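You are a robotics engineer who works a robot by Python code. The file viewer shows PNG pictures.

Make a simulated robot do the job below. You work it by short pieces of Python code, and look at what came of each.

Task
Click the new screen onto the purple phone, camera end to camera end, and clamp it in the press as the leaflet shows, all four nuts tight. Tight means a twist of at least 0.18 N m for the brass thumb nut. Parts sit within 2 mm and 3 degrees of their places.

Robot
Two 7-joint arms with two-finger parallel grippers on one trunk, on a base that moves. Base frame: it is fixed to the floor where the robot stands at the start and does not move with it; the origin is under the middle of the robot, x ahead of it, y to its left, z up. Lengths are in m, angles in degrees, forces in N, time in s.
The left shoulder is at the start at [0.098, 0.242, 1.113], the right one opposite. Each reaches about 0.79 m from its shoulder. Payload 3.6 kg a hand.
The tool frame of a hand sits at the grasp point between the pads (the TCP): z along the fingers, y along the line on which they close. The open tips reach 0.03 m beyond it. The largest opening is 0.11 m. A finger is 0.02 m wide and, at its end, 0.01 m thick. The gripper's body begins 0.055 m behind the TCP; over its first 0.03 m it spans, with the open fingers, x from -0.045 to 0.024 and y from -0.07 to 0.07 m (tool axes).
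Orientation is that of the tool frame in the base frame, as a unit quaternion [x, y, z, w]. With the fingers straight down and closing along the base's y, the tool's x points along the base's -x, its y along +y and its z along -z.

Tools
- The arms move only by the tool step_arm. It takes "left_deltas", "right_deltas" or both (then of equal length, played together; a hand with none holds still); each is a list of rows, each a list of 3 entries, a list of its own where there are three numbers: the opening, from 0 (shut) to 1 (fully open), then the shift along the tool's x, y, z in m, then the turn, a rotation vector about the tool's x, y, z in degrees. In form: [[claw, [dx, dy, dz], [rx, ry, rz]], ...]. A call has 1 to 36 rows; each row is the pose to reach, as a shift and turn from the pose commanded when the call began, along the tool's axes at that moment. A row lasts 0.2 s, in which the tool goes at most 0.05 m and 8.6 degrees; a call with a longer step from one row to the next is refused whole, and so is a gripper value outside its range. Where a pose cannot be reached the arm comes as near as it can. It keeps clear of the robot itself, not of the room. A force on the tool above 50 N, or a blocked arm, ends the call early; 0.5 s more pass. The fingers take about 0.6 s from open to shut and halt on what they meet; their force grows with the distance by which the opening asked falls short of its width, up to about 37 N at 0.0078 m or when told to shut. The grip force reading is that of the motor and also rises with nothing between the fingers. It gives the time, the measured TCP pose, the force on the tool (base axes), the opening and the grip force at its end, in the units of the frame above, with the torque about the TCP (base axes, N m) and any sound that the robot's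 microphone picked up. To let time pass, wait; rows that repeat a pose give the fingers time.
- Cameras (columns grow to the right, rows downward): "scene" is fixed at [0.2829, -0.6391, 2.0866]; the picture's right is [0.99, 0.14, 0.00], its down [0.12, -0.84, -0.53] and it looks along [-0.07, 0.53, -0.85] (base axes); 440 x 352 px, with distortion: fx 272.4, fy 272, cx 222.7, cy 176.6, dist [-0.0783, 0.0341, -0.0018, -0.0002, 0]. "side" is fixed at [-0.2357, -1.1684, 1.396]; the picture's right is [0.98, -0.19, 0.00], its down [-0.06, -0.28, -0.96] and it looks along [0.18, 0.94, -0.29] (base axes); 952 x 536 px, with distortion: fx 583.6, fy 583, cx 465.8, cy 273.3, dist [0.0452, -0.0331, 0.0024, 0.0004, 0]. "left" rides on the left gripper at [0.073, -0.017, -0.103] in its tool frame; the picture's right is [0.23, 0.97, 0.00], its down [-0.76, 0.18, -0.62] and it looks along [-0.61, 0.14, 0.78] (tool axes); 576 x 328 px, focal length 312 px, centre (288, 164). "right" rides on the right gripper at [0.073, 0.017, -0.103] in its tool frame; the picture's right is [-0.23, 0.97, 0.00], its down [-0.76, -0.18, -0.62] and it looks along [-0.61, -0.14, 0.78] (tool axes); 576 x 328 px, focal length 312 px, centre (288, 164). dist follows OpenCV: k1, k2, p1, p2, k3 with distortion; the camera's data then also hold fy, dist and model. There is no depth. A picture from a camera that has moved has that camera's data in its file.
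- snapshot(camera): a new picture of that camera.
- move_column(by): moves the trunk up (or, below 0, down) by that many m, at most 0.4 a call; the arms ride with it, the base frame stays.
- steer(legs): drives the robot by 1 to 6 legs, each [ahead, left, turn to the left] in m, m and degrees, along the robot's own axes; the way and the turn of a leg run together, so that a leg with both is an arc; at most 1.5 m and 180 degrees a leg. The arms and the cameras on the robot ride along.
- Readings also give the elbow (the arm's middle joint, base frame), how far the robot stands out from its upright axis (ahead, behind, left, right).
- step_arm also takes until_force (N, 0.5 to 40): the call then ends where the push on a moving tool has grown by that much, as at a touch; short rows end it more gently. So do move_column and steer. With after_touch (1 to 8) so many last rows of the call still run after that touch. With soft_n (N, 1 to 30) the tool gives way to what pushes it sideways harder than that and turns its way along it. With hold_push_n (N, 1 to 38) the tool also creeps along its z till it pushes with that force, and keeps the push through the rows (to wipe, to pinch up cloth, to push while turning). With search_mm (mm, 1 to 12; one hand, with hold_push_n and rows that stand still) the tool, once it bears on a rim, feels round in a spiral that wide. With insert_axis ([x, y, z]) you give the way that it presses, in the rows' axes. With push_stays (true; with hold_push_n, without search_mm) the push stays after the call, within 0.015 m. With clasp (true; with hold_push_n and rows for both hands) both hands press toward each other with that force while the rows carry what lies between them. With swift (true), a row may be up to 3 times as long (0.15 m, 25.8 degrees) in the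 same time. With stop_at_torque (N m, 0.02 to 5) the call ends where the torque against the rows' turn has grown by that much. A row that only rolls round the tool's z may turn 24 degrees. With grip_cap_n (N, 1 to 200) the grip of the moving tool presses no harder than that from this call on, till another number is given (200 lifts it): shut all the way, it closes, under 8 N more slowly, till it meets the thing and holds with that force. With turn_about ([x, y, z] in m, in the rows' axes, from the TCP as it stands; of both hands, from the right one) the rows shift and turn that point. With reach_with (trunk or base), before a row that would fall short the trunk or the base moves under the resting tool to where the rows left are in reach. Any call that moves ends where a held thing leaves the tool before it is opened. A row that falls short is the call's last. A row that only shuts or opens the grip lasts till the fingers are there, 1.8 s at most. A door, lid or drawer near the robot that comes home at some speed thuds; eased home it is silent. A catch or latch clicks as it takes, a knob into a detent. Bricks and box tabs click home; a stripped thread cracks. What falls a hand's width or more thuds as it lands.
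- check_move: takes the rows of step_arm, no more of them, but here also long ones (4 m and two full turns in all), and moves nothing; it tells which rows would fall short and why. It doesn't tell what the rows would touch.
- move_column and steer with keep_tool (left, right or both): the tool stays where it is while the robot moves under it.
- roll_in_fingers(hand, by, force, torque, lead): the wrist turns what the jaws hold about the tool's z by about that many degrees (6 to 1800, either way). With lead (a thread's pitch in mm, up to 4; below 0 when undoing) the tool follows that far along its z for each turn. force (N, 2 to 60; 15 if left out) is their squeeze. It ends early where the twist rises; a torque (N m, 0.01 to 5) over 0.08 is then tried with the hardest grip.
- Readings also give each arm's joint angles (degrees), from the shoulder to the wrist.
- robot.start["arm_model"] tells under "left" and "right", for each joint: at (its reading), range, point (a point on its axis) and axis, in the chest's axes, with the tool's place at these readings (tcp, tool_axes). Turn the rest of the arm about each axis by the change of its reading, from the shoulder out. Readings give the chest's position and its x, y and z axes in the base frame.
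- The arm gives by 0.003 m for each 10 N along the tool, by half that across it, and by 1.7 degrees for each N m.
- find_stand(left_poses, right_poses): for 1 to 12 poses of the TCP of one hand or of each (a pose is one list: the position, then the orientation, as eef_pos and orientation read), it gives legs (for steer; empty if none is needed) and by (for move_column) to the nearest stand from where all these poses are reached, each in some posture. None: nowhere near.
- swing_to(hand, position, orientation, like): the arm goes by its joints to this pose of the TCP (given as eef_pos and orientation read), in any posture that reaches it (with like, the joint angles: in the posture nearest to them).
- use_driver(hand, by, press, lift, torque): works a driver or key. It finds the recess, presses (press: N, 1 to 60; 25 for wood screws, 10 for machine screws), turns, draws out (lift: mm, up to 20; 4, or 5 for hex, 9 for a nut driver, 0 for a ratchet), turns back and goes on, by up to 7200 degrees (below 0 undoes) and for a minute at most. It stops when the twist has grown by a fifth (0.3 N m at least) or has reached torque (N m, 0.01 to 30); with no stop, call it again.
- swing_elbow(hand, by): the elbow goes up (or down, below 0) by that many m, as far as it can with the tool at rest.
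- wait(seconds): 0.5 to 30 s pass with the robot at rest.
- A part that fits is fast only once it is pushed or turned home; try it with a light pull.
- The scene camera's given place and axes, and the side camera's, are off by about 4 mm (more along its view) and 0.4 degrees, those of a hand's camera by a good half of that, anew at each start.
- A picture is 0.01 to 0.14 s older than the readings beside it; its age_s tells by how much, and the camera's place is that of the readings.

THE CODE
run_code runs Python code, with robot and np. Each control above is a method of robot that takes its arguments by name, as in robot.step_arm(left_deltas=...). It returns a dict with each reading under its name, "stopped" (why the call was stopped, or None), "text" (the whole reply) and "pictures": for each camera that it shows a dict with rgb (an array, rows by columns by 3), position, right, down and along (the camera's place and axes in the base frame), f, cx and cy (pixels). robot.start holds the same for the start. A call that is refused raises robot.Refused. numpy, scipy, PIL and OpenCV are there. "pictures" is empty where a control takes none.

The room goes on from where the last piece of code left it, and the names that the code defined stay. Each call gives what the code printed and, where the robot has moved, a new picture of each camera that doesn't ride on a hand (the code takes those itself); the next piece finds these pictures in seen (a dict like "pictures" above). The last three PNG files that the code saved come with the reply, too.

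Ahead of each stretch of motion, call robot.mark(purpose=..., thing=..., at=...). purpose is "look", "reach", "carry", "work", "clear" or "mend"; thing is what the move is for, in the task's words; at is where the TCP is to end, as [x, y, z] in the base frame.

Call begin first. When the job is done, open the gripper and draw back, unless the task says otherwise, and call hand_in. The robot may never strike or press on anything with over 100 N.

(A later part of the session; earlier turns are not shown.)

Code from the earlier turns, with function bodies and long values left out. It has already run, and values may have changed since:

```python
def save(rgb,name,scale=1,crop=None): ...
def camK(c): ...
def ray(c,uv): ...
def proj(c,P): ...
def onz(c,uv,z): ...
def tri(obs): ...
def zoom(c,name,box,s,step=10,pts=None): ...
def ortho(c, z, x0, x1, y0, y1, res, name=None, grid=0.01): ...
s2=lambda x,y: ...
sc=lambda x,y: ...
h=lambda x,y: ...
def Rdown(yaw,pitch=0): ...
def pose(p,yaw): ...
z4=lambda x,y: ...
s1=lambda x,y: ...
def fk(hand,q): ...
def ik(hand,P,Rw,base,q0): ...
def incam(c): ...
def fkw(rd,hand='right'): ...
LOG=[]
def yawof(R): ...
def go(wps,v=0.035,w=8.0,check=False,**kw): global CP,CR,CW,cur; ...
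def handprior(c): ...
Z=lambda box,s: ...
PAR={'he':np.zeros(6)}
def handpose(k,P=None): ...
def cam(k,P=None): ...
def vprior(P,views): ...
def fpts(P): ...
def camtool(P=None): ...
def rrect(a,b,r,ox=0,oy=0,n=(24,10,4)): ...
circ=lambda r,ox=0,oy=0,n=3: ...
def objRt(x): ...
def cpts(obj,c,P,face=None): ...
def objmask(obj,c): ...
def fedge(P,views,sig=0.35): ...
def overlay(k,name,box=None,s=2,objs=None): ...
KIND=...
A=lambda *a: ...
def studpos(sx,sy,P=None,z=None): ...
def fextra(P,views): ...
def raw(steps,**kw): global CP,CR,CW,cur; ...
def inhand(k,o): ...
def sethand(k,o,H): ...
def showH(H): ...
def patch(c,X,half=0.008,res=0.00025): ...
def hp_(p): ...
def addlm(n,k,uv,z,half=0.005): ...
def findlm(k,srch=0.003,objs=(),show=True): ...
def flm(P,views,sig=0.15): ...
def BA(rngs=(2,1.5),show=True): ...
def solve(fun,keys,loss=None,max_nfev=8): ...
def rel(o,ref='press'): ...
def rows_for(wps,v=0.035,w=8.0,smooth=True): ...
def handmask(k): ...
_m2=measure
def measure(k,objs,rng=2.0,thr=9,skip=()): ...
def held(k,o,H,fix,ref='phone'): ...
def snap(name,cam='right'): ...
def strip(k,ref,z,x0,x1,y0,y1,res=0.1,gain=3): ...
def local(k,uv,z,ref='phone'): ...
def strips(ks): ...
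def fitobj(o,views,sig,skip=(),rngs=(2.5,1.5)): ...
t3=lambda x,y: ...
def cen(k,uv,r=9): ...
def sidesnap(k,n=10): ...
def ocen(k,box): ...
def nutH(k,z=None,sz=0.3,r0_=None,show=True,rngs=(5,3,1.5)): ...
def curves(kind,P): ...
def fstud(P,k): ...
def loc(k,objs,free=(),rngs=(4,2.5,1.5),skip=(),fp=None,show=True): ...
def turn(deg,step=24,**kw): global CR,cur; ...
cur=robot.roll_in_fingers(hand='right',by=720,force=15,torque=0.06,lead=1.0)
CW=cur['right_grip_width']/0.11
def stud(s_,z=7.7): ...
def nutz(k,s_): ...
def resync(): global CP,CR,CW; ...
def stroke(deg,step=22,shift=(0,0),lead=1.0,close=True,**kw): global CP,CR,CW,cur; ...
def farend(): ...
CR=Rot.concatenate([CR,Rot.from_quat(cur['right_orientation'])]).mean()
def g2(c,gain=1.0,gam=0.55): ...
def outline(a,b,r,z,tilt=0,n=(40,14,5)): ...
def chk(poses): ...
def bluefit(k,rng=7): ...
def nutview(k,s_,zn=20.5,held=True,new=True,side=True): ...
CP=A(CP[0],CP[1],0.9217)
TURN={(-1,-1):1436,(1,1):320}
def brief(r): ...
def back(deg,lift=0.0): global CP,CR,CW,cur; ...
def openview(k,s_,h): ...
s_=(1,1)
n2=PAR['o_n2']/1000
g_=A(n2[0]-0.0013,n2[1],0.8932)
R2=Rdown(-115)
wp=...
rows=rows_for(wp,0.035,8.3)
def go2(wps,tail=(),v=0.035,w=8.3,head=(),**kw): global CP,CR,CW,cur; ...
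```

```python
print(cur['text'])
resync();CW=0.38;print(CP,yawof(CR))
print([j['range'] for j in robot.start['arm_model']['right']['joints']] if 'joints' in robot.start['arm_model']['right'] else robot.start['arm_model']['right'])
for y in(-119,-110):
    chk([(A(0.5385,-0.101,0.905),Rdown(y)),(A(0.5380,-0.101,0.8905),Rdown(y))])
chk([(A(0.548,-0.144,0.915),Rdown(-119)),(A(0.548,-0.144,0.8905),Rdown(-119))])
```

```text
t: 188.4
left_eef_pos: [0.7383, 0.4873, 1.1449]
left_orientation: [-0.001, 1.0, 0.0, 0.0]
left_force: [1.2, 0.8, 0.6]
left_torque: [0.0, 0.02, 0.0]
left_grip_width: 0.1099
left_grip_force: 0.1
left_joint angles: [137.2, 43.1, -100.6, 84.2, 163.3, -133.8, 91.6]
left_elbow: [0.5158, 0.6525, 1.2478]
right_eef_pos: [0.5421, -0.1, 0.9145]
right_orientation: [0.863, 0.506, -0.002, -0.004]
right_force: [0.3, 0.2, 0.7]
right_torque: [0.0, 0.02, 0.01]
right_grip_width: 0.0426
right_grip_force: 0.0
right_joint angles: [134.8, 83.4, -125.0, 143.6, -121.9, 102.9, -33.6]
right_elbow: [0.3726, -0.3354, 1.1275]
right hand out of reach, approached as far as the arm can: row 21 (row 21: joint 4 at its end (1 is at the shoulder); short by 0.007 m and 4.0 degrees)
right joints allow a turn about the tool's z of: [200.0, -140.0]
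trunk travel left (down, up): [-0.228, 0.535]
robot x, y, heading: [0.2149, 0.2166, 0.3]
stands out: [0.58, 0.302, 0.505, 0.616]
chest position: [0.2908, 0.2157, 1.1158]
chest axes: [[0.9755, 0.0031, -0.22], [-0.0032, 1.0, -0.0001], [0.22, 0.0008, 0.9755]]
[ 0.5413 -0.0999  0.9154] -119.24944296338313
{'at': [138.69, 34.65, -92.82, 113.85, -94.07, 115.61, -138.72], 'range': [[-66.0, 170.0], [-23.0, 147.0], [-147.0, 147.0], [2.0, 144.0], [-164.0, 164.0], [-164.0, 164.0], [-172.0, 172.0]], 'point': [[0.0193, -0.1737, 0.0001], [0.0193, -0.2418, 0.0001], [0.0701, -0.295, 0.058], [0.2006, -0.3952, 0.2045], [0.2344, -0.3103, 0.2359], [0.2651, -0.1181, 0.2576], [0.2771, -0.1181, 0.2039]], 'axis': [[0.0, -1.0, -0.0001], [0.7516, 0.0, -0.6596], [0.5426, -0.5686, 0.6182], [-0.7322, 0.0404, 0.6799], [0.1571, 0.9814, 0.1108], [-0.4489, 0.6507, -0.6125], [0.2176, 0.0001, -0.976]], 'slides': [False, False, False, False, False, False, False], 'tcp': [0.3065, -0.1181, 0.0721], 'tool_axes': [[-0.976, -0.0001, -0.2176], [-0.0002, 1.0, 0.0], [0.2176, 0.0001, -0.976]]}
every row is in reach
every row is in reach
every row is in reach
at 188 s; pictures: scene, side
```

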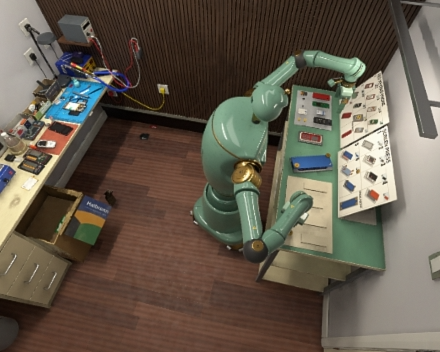

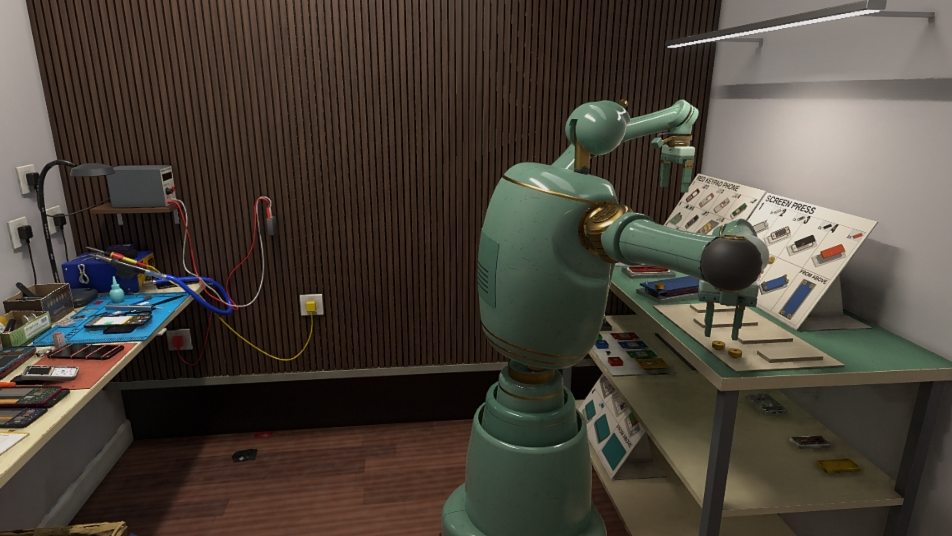

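```python
CP=A(0.5415,-0.1002,0.9146);R2=Rdown(-117)
raw([(A(0.5390,-0.1008,0.908),R2,0.38),(A(0.5382,-0.101,0.900),R2,0.38),(A(0.5382,-0.101,0.894),R2,0.38),(A(0.5382,-0.101,0.891),R2,0.34)])
print(cur['right_joint angles'])
c=snap('P3b');hp,hR=loc('P3b',['mat'],['n2'],rngs=(6,4,2.5,1.5),fp=A(3,3,.1));print(inhand('P3b','n2')[1])
overlay('P3b','r.png',None,3,['mat','n2','n1'])
```

```text
t 188.9 fk [ 541.2 -101.2  911.1] cmd [ 538.2 -101.   891. ] yaw -118.0 F [-0.2, 0.3, -1.1] T [0.0, 0.03, 0.03] w 0.0426 gf 0.1 j7 -34.4
  >> right hand out of reach, approached as far as the arm can: row 1 (row 1: joint 4 at its end (1 is at the shoulder); short by 0.004 m and 1.0 degrees)
[134.2, 83.8, -125.3, 143.9, -122.7, 102.2, -34.4]
P3b []
P3b n 68 med 0.28 dv [ 0.68 -0.32  0.28 -0.04 -0.03 -0.07] sd [0.18 0.34 0.3  0.07 0.07 0.05]
  hand [ 541.76 -101.25  911.42] yaw -118.17 zax [-0.0005  0.007 ] minus cmd [ 3.56 -0.25 20.42]
   o_n2 [ 538.37 -101.58  870.31] [0.09 0.25 0.1 ]
[-2.1374 -2.6799 41.1035]
at 189 s; pictures: scene, side, r.png
```

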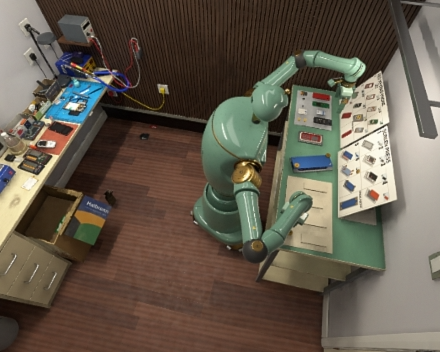

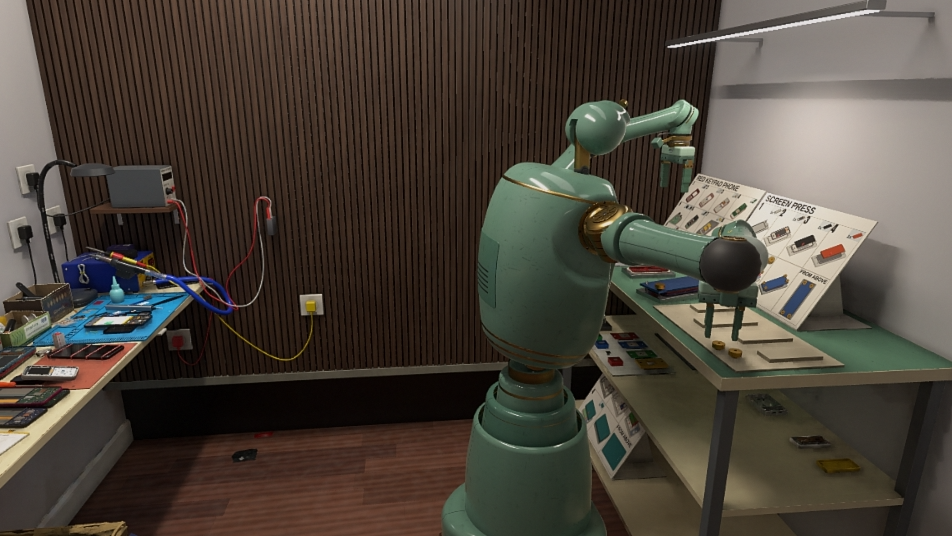

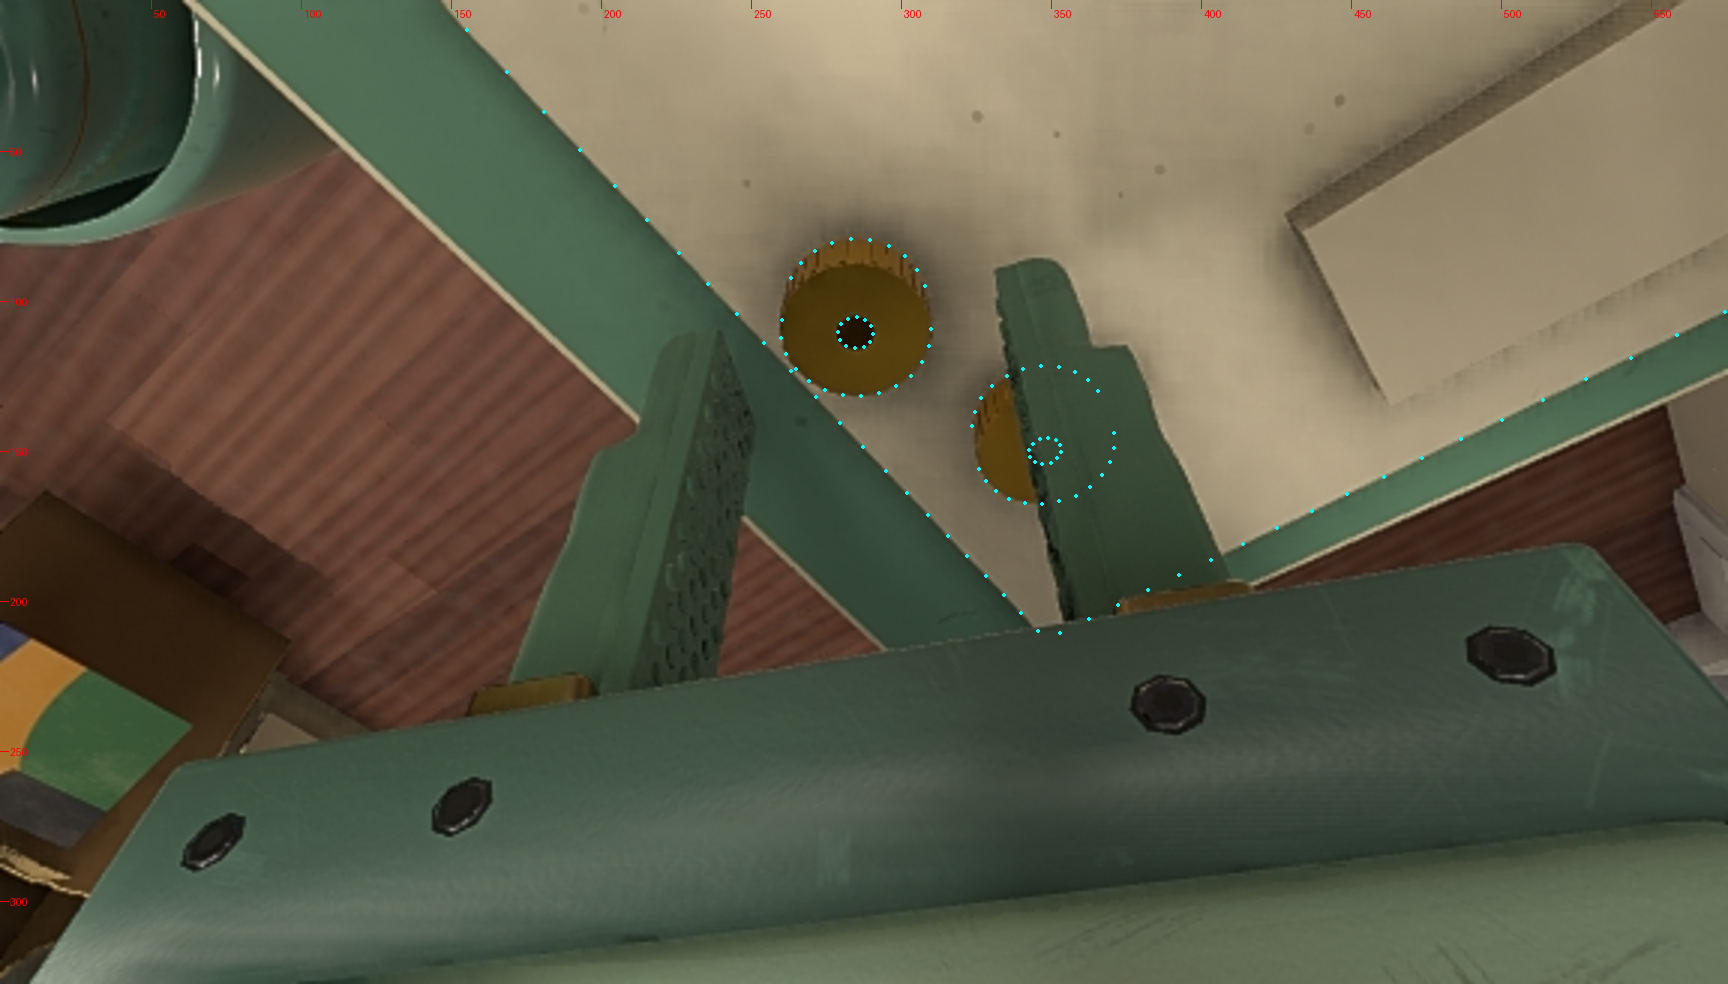

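```python
cur=robot.move_column(by=0.05,keep_tool='right');resync();CW=0.38;brief(cur);print(cur['right_joint angles'],cur['chest position'],cur['left_eef_pos'])
c=snap('P3c');hp,hR=loc('P3c',['mat'],['n2'],rngs=(6,4,2.5,1.5),fp=A(3,3,.1));print(inhand('P3c','n2')[1])
```

```text
t 190.4 fk [ 541.4 -101.7  910.4] cmd [ 541.6 -101.3  910.7] yaw -118.2 F [0.2, 0.9, -0.1] T [-0.02, 0.0, 0.02] w 0.0426 gf 0.0 j7 -28.9
[121.1, 78.9, -127.8, 138.6, -126.3, 90.3, -28.9] [0.2729, 0.2143, 1.1646] [0.7396, 0.487, 1.1944]
P3c []
P3c n 68 med 0.29 dv [ 1.11 -0.21 -0.19  0.01 -0.02  0.05] sd [0.18 0.34 0.3  0.07 0.07 0.05]
  hand [ 542.29 -101.15  910.32] yaw -118.12 zax [-0.003   0.0065] minus cmd [ 0.72  0.19 -0.43]
   o_n2 [ 538.39 -101.35  870.31] [0.09 0.25 0.1 ]
[-2.1884 -3.1178 40.0198]
at 190 s; pictures: scene, side
```

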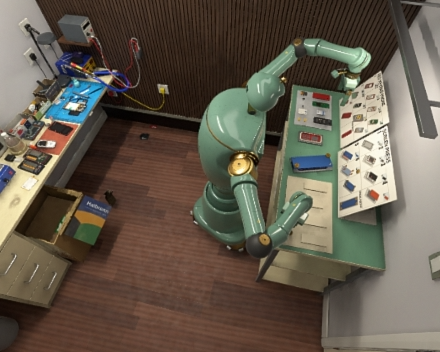

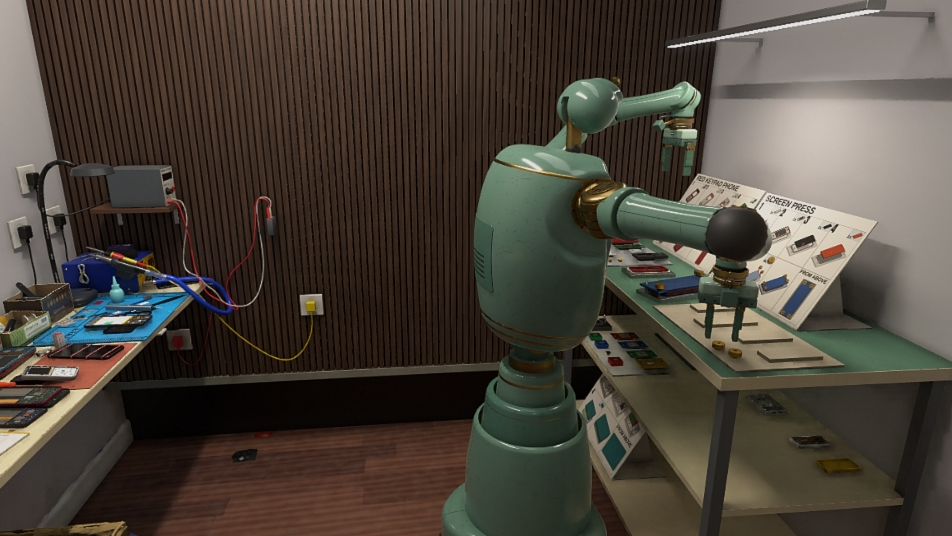

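```python
CP=A(0.5420,-0.1012,0.9105)
raw([(A(0.5392,-0.1012,0.905),R2,0.38),(A(0.5382,-0.1012,0.898),R2,0.38),(A(0.5382,-0.1012,0.893),R2,0.38),(A(0.5382,-0.1012,0.8908),R2,0.34)])
print(cur['right_joint angles'])
c=snap('P3d');hp,hR=loc('P3d',['mat'],['n2'],rngs=(6,4,2.5,1.5),fp=A(3,3,.1));Hh=inhand('P3d','n2')[1];print(Hh)
overlay('P3d','r.png',(130,20,450,240),4,['mat','n2'])
```

```text
t 191.9 fk [ 538.5 -101.8  891.3] cmd [ 538.2 -101.2  890.8] yaw -116.8 F [0.4, -0.5, -0.6] T [0.02, -0.01, -0.03] w 0.0389 gf 0.0 j7 -28.5
[112.4, 78.9, -123.1, 138.4, -130.3, 88.9, -28.5]
P3d []
P3d n 56 med 0.35 dv [ 0.83 -0.13  0.39  0.01 -0.01  0.02] sd [0.17 0.35 0.27 0.07 0.07 0.05]
  hand [ 538.88 -101.13  891.23] yaw -116.78 zax [ 0.0013 -0.0005] minus cmd [0.68 0.07 0.43]
   o_n2 [ 538.3  -101.22  870.29] [0.1  0.27 0.1 ]
[-0.3446 -0.5053 20.943 ]
at 192 s; pictures: scene, side, r.png
```

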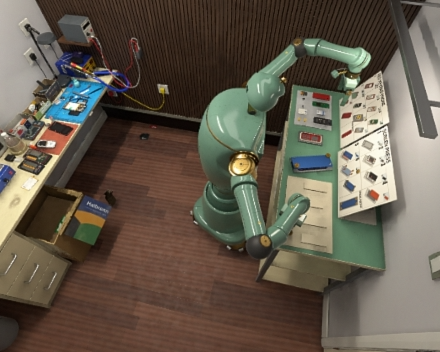

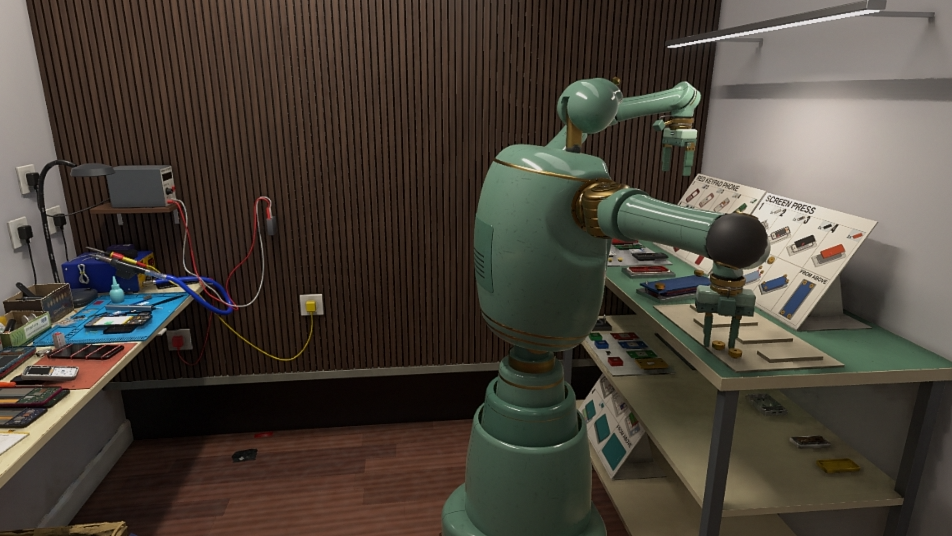

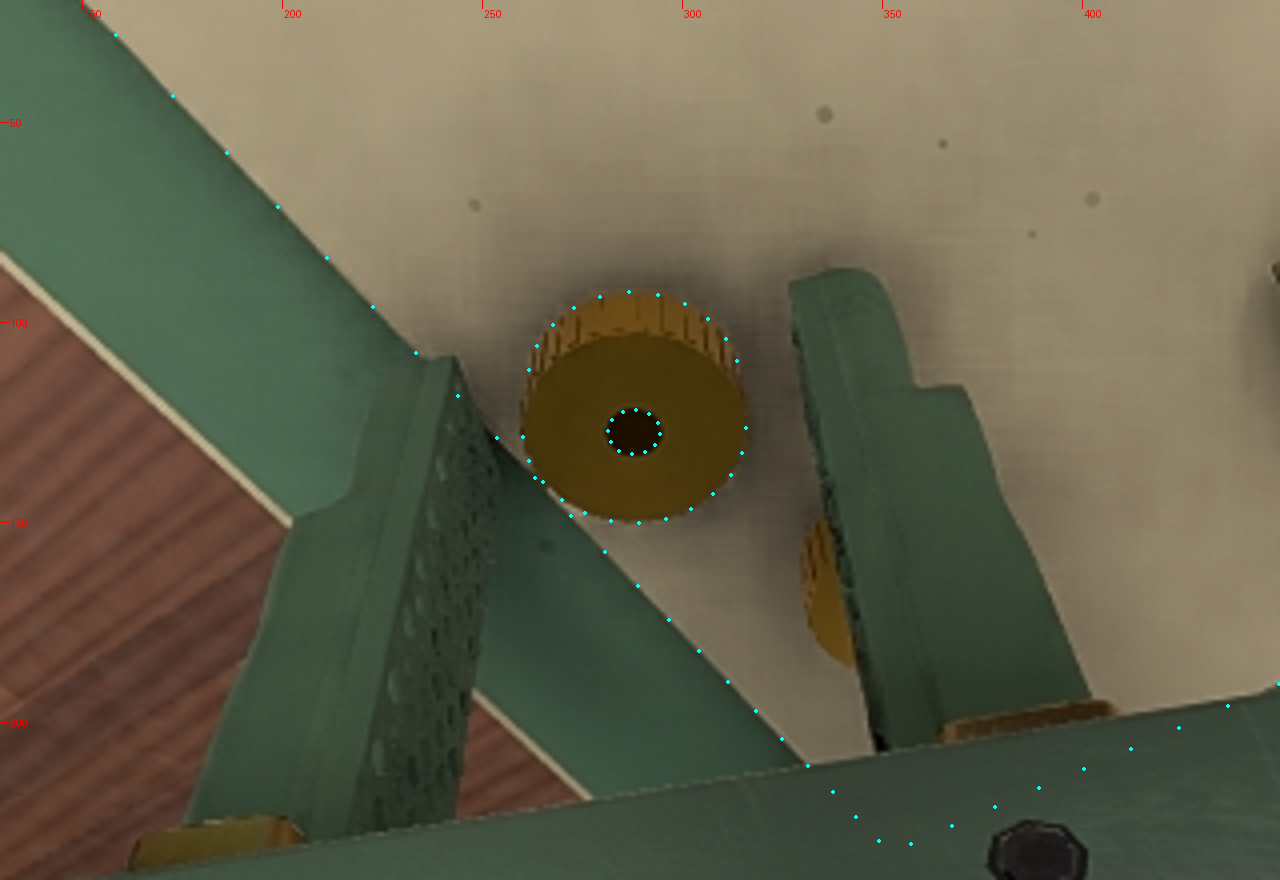

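```python
p=CP+CR.apply(A(-0.0006,-0.0004,0.0005))
raw([(p,CR,0.27),(p,CR,0.0)],grip_cap_n=20)
c=snap('P3e');c['held']=('n4',(np.diag([-1.,1,-1]),A(0.3,0,20)));hp,hR=loc('P3e',['mat'],[],rngs=(6,4,2.5,1.5));zn=hp[2]*1000-870.25;print('zn',zn);Hn=nutH('P3e',zn,sz=0.3);zn=float(Hn[1][2])
assert 0.02<cur['right_grip_width']<0.027
PAR['o_ptop']=A(662.3,275.8,883.5,12.45);s_=(1,-1)
S=stud(s_);R3=Rdown(22)
tgt=A(*S[:2],0.8912+(zn+15.5+4)/1000)-R3.apply(A(Hn[1][0],Hn[1][1],0))/1000-A(0.0006,0,0)
robot.mark(purpose="carry",thing="third brass thumb nut",at=[float(tgt[0]),float(tgt[1]),0.923])
go2([(CP+A(0.006,0.006,0.03),Rdown(-108),0),(A(0.655,0.09,0.955),Rdown(-45),0),(tgt+A(-0.005,-0.008,0.016),Rdown(15),0),(tgt+A(0,0,0.008),R3,0)],tail=[(tgt+A(0,0,0.003),0),(tgt,0)],v=0.033)
hp,hR,Hn=nutview('Q3',s_,zn);print(stud(s_)*1000,cur['right_joint angles'])
```

```text
t 193.5 fk [ 537.2 -101.5  891.1] cmd [ 537.6 -101.6  890.3] yaw -116.8 F [0.2, 0.3, 1.8] T [0.01, -0.03, -0.04] w 0.0234 gf 18.4 j7 -28.4
P3e []
P3e n 19 med 0.19 dv [ 0.76 -0.28 -0.09 -0.01 -0.01  0.01] sd [0.23 0.45 0.38 0.07 0.08 0.06]
  hand [ 537.63 -101.27  890.81] yaw -116.83 zax [-0.0013 -0.0006] minus cmd [0.05 0.28 0.51]
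zn 20.563780822827084
nut in hand [ 0.88  0.   20.54] world [ 538.   -100.5   870.28] 23
t 197.7 fk [758.5 271.8 932.3] cmd [761.2 271.5 931.2] yaw 22.0 F [-0.1, 0.6, 0.0] T [-0.01, 0.01, -0.02] w 0.0234 gf 18.0 j7 -167.5
Q3 [('t6', 0.98, [-0.01, 0.04])]
Q3 n 19 med 1.15 dv [ 0.51  0.16 -0.56  0.   -0.04 -0.03] sd [0.21 0.26 0.21 0.08 0.08 0.08]
  hand [759.55 272.76 931.24] yaw 22.07 zax [-0.0032  0.0026] minus cmd [-1.69  1.25  0.  ]
   o_ptop [663.08 274.97 883.52  13.56] [0.27 0.31 0.1  0.21]
nut in hand [ 1.    0.01 20.53] world [758.55 272.44 910.71] 24
nut top over plate 21.91, miss 0.72
stud - nut (mm) [ 3.31 -0.2 ] nut top over plate by pose 27.19
plate rows far, near [281.48 284.46]
[761.8688 272.2449 891.2202] [107.5, -7.1, -112.2, 57.8, -96.8, 89.2, -167.5]
at 198 s; pictures: scene, side, r.png, z.png
```

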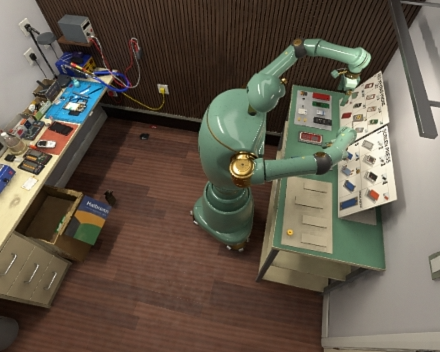

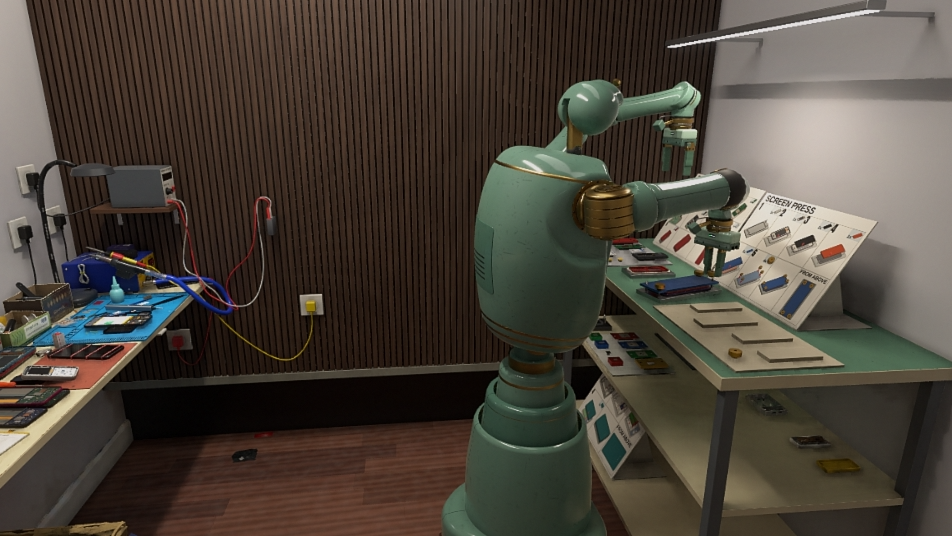

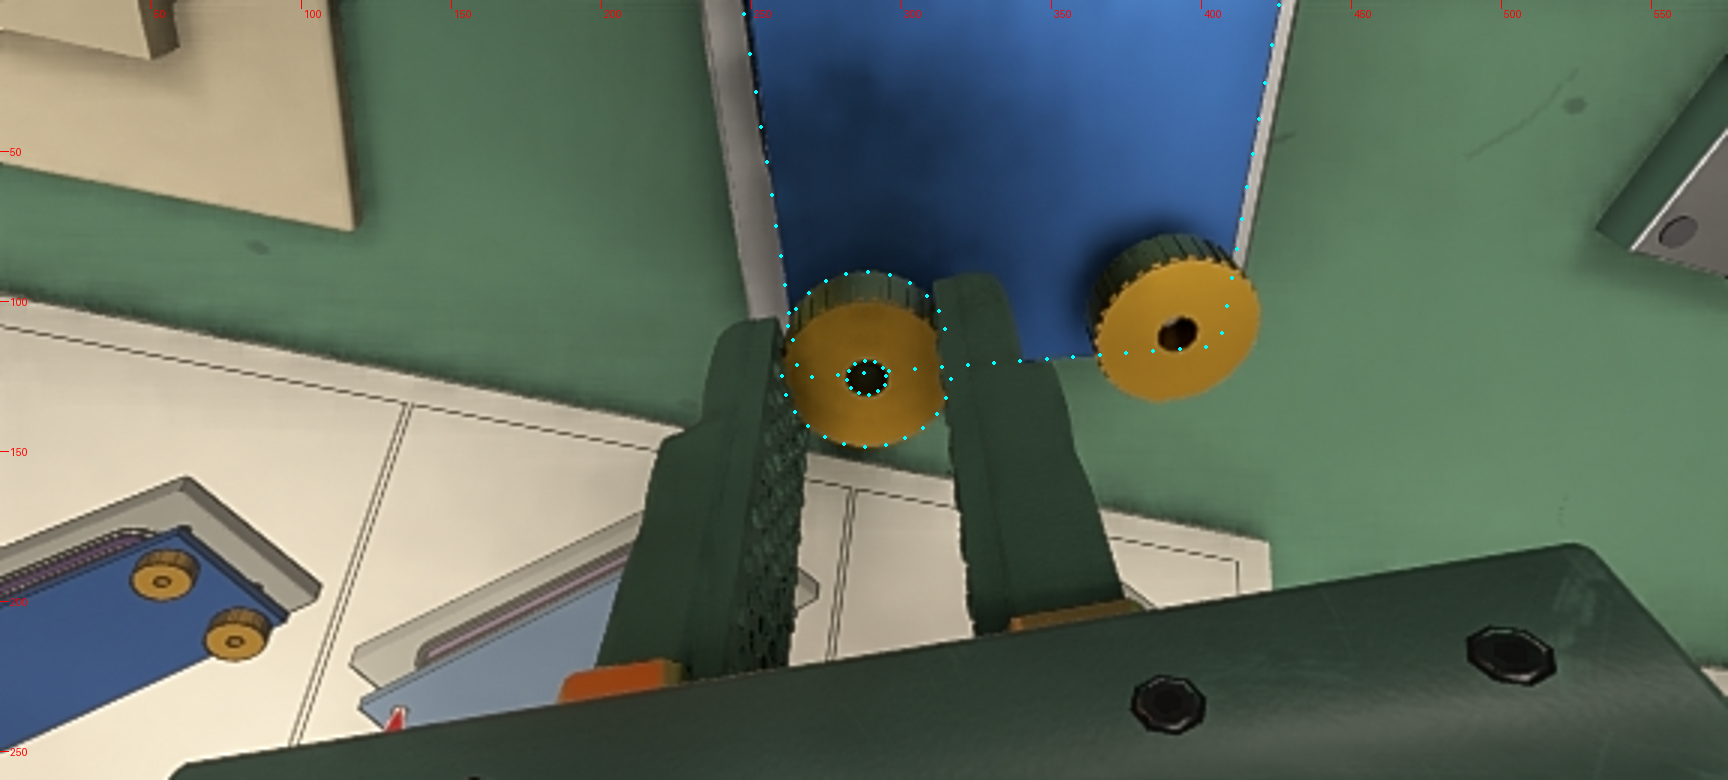

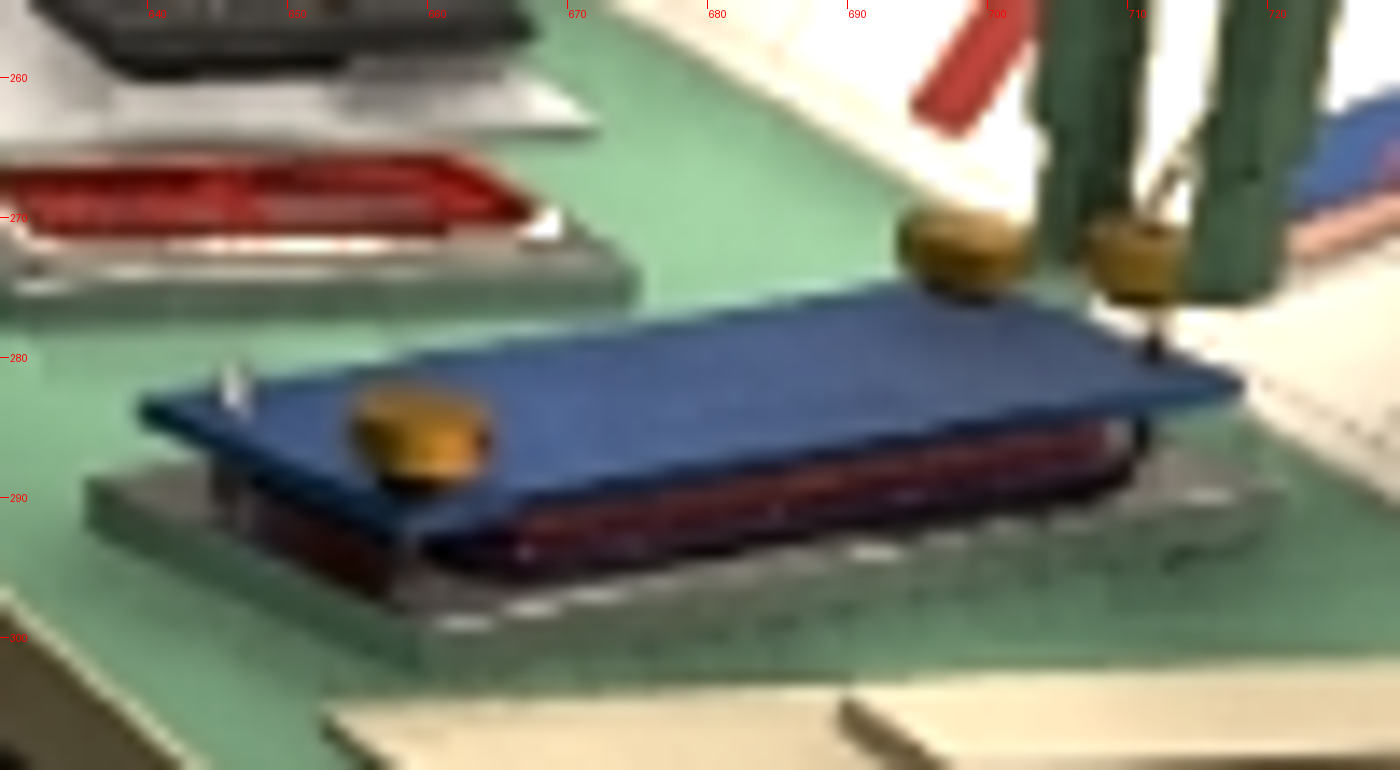

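```python
def nbfit(k,s_n,h=15.3):
    """place of the neighbouring nut (already on its stud) in picture k"""
    KIND['_b']='nut';PAR['o__b']=stud(s_n,h)*1000;z0=PAR['o__b'][2]
    for rng in(7,4,2.5,1.5):
        _m2(k,['_b'],rng);s,sd=solve(lambda P:np.r_[fedge(P,[k]),np.repeat((P['o__b'][2]-z0)/0.03/10,100)],['o__b'])
    print('neighbour',np.round(PAR['o__b'],2),'n',len(s.fun)-100,'med',np.median(np.abs(s.fun[:-100])));return PAR['o__b'].copy()
b_=nbfit('Q3',(1,1))
for a_ in(12.2,12.6,13.0):
    S=b_[:2]-51.9*A(-np.sin(np.radians(a_)),np.cos(np.radians(a_)));print(a_,S,S-PAR['o__n'][:2])
overlay('Q3','r.png',(220,0,460,170),6,['ptop','_n','_b'])
```

```text
neighbour [749.99 322.37 898.82] n 34 med 0.4989361378564525
12.2 [760.9567 271.6404] [ 2.4027 -0.8039]
12.6 [761.3106 271.7182] [ 2.7566 -0.7261]
13.0 [761.6639 271.7985] [ 3.1099 -0.6458]
at 198 s; pictures: r.png
```

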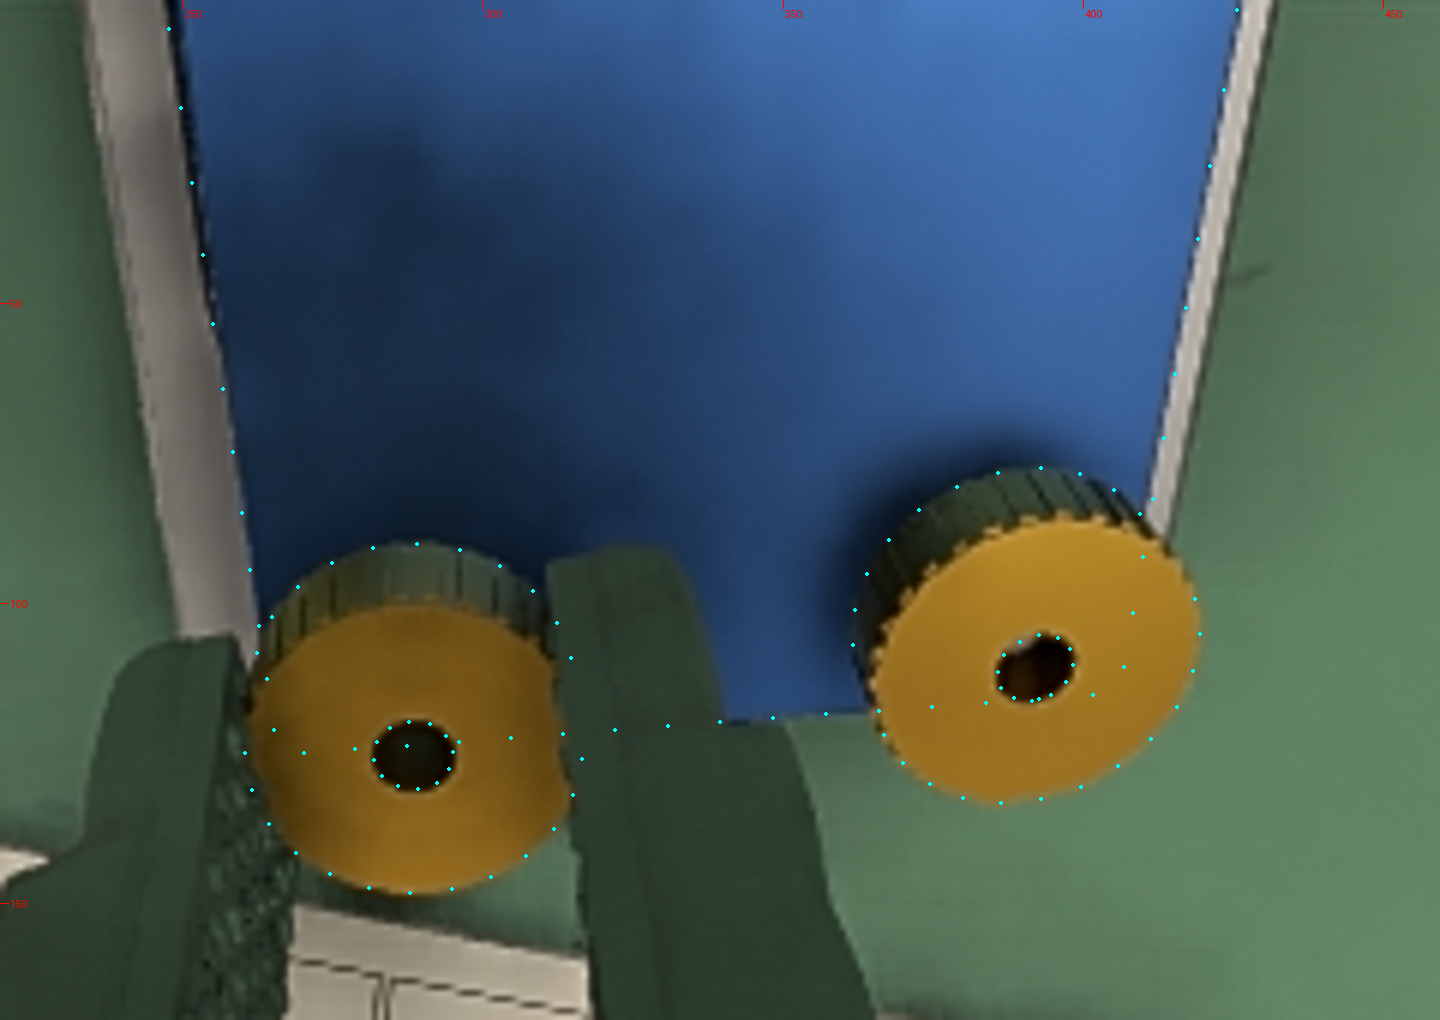

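```python
def nboff(k,s_,zn,ang=12.6):
    PAR['o_ptop']=A(662.5,275.8,883.5,12.55)
    hp,hR,Hn=nutview(k,s_,zn,side=False);b_=nbfit(k,(s_[0],-s_[1]))
    S=b_[:2]+s_[1]*51.9*A(-np.sin(np.radians(ang)),np.cos(np.radians(ang)));o=S-PAR['o__n'][:2];print('stud',S,'offset by neighbour',o);return o,hp
p=CP+A(0.0013,-0.0004,-0.0022)
raw([(p,CR,0)])
o,hp=nboff('Q3b',s_,zn)
if np.linalg.norm(o)<1.1:
    p=CP+A(*(o*0.6),0)/1000
    r=raw([(A(p[0],p[1],z),CR,0) for z in CP[2]-np.arange(1,9)*0.0018],until_force=3)
    o,hp=nboff('Q3c',s_,zn)
```

```text
t 198.2 fk [760.3 270.9 930.4] cmd [762.5 271.1 929. ] yaw 22.0 F [-0.8, -0.7, -0.4] T [0.03, -0.02, 0.03] w 0.0234 gf 18.1 j7 -167.9
Q3b [('t6', 0.97, [-0.01, 0.04])]
Q3b n 18 med 0.87 dv [ 0.58  0.4   0.05  0.02 -0.03 -0.03] sd [0.21 0.26 0.22 0.08 0.08 0.08]
  hand [760.77 271.77 929.76] yaw 22.08 zax [-0.0031  0.0032] minus cmd [-1.77  0.67  0.72]
   o_ptop [663.04 275.21 883.51  13.27] [0.26 0.34 0.1  0.25]
nut in hand [ 0.99  0.03 20.53] world [759.78 271.5  909.24] 23
nut top over plate 22.32, miss 0.17
stud - nut (mm) [2.04 0.5 ] nut top over plate by pose 25.73
neighbour [750.07 322.26 898.81] n 33 med 0.7127988952680616
stud [761.3875 271.6137] offset by neighbour [1.6084 0.1157]
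at 198 s; pictures: scene, side, r.png
```

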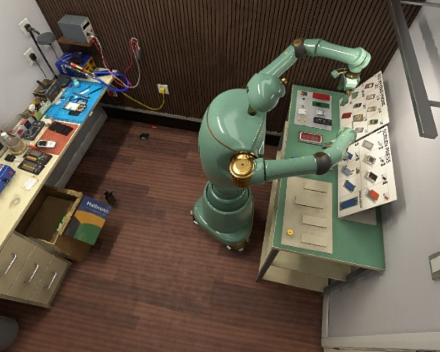

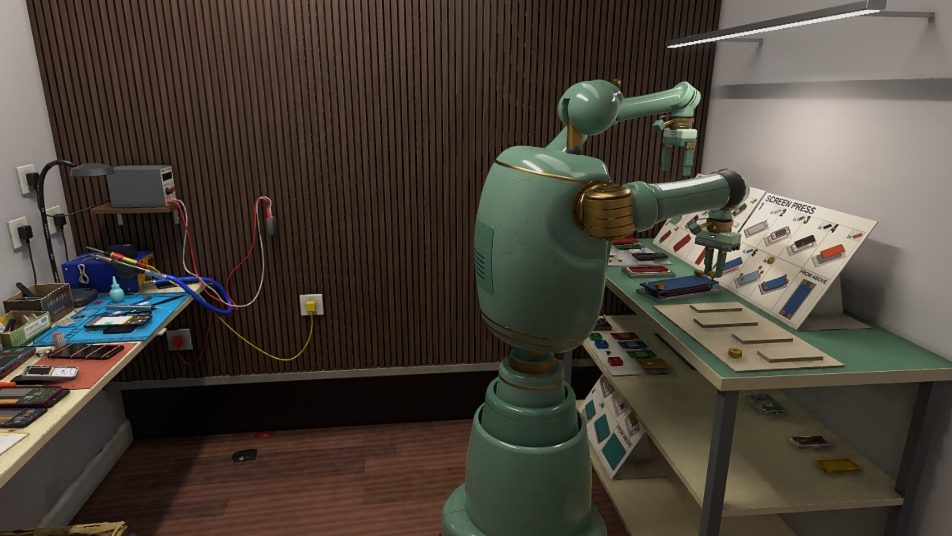

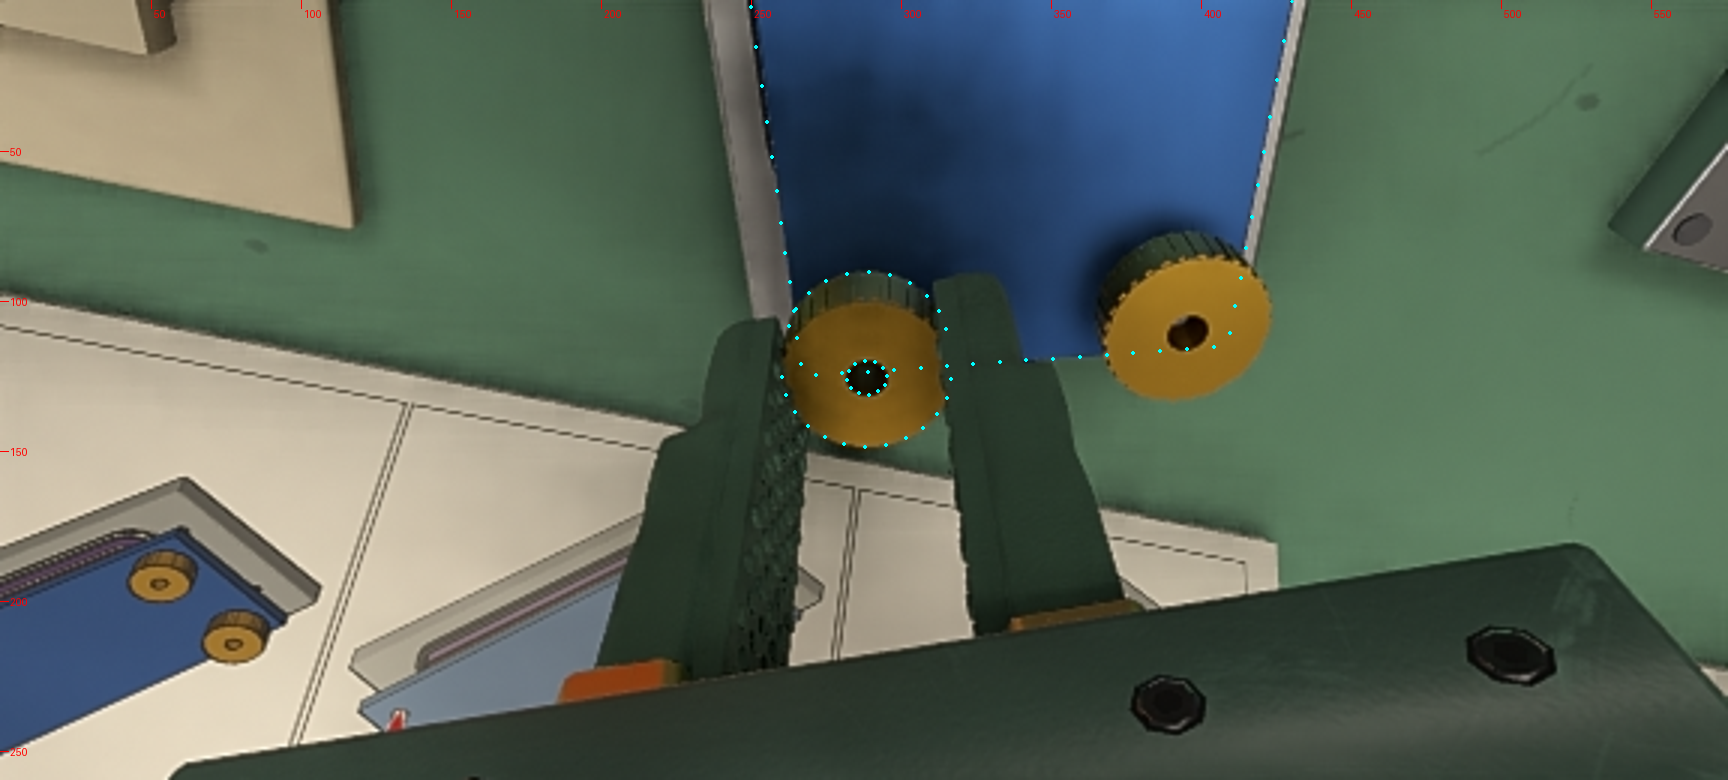

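```python
p=CP+A(0.0014,0.0002,0)
r=raw([(A(p[0],p[1],z),CR,0) for z in CP[2]-0.0008-np.arange(0,8)*0.0018],until_force=3)
o,hp=nboff('Q3c',s_,zn)
```

```text
STOPPED: commanded pose needs resync
t 199.5 fk [762.1 271.4 927.5] cmd [763.9 271.3 915.6] yaw 22.0 F [0.0, -1.2, 0.9] T [-0.01, 0.03, 0.0] w 0.0234 gf 18.3 j7 -168.5
  >> stopped in row 4 (right hand): the force on the tool changed by as much as was asked; the commanded pose now lies on the row's line, as far along as the tool got
Q3c [('t6', 0.98, [-0.02, 0.04])]
Q3c n 18 med 1.03 dv [ 1.23  0.16 -0.42  0.01 -0.05 -0.06] sd [0.21 0.26 0.21 0.08 0.08 0.08]
  hand [763.5  272.26 926.76] yaw 22.02 zax [-0.0033  0.0025] minus cmd [-0.44  0.95 11.12]
   o_ptop [663.27 275.2  883.52  13.29] [0.26 0.33 0.1  0.24]
nut in hand [ 0.98  0.04 20.53] world [762.51 271.98 906.24] 24
nut top over plate 23.46, miss 0.12
stud - nut (mm) [-0.47  0.04] nut top over plate by pose 22.71
neighbour [750.12 322.21 898.82] n 31 med 0.5954707830091082
stud [761.4453 271.5642] offset by neighbour [-1.0689 -0.4135]
at 199 s; pictures: scene, side, r.png
```

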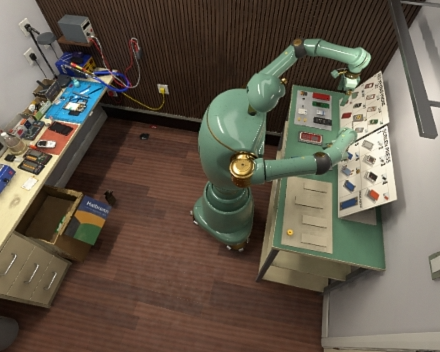

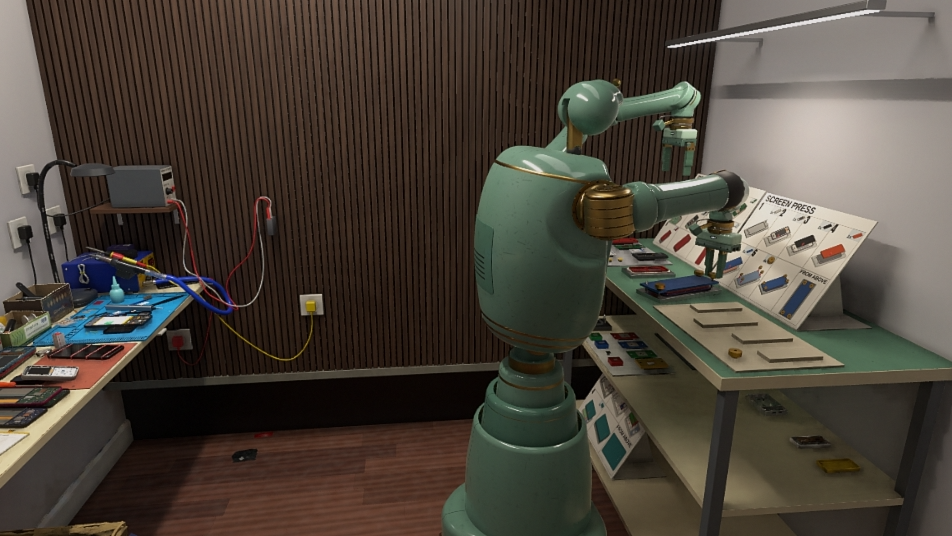

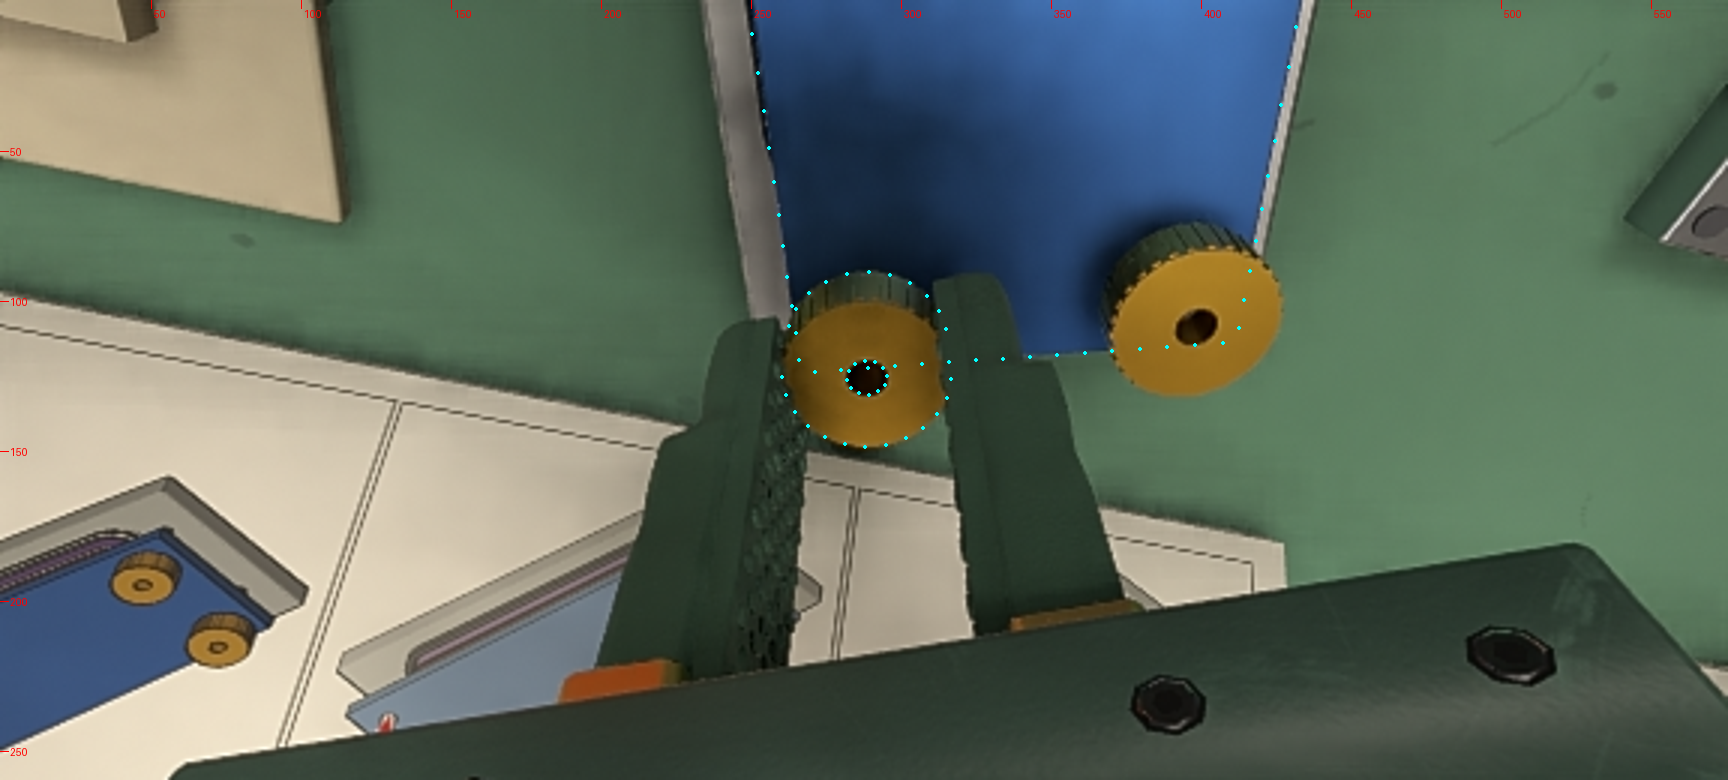

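```python
CP=A(CP[0],CP[1],0.9270)
p=CP+A(-0.0011,-0.0004,0)
r=raw([(A(p[0],p[1],z),CR,0) for z in (0.9270,0.9258,0.924,0.922,0.920,0.918,0.916,0.914)],until_force=3)
o,hp=nboff('Q3d',s_,zn)
```

```text
STOPPED: commanded pose needs resync
t 201.0 fk [761.5 271.3 924.3] cmd [762.8 270.9 914. ] yaw 22.0 F [0.5, 0.8, -1.6] T [0.0, -0.07, -0.02] w 0.0234 gf 18.1 j7 -167.9
  >> stopped in row 5 (right hand): the force on the tool changed by as much as was asked; the commanded pose now lies on the row's line, as far along as the tool got
Q3d [('t6', 0.97, [-0.02, 0.03])]
Q3d n 19 med 1.23 dv [ 0.87  0.55 -1.12  0.02 -0.05 -0.05] sd [0.21 0.26 0.2  0.08 0.08 0.08]
  hand [762.49 272.12 922.83] yaw 22.07 zax [-0.0009  0.0015] minus cmd [-0.35  1.21  8.83]
   o_ptop [663.19 274.96 883.55  13.37] [0.26 0.34 0.1  0.23]
nut in hand [ 0.95  0.02 20.52] world [761.57 271.81 902.3 ] 25
nut top over plate 18.10, miss 0.04
stud - nut (mm) [0.39 0.11] nut top over plate by pose 18.75
neighbour [750.06 322.12 898.85] n 34 med 0.8012320711905483
stud [761.3862 271.4669] offset by neighbour [-0.1881 -0.3452]
at 201 s; pictures: scene, side, r.png
```

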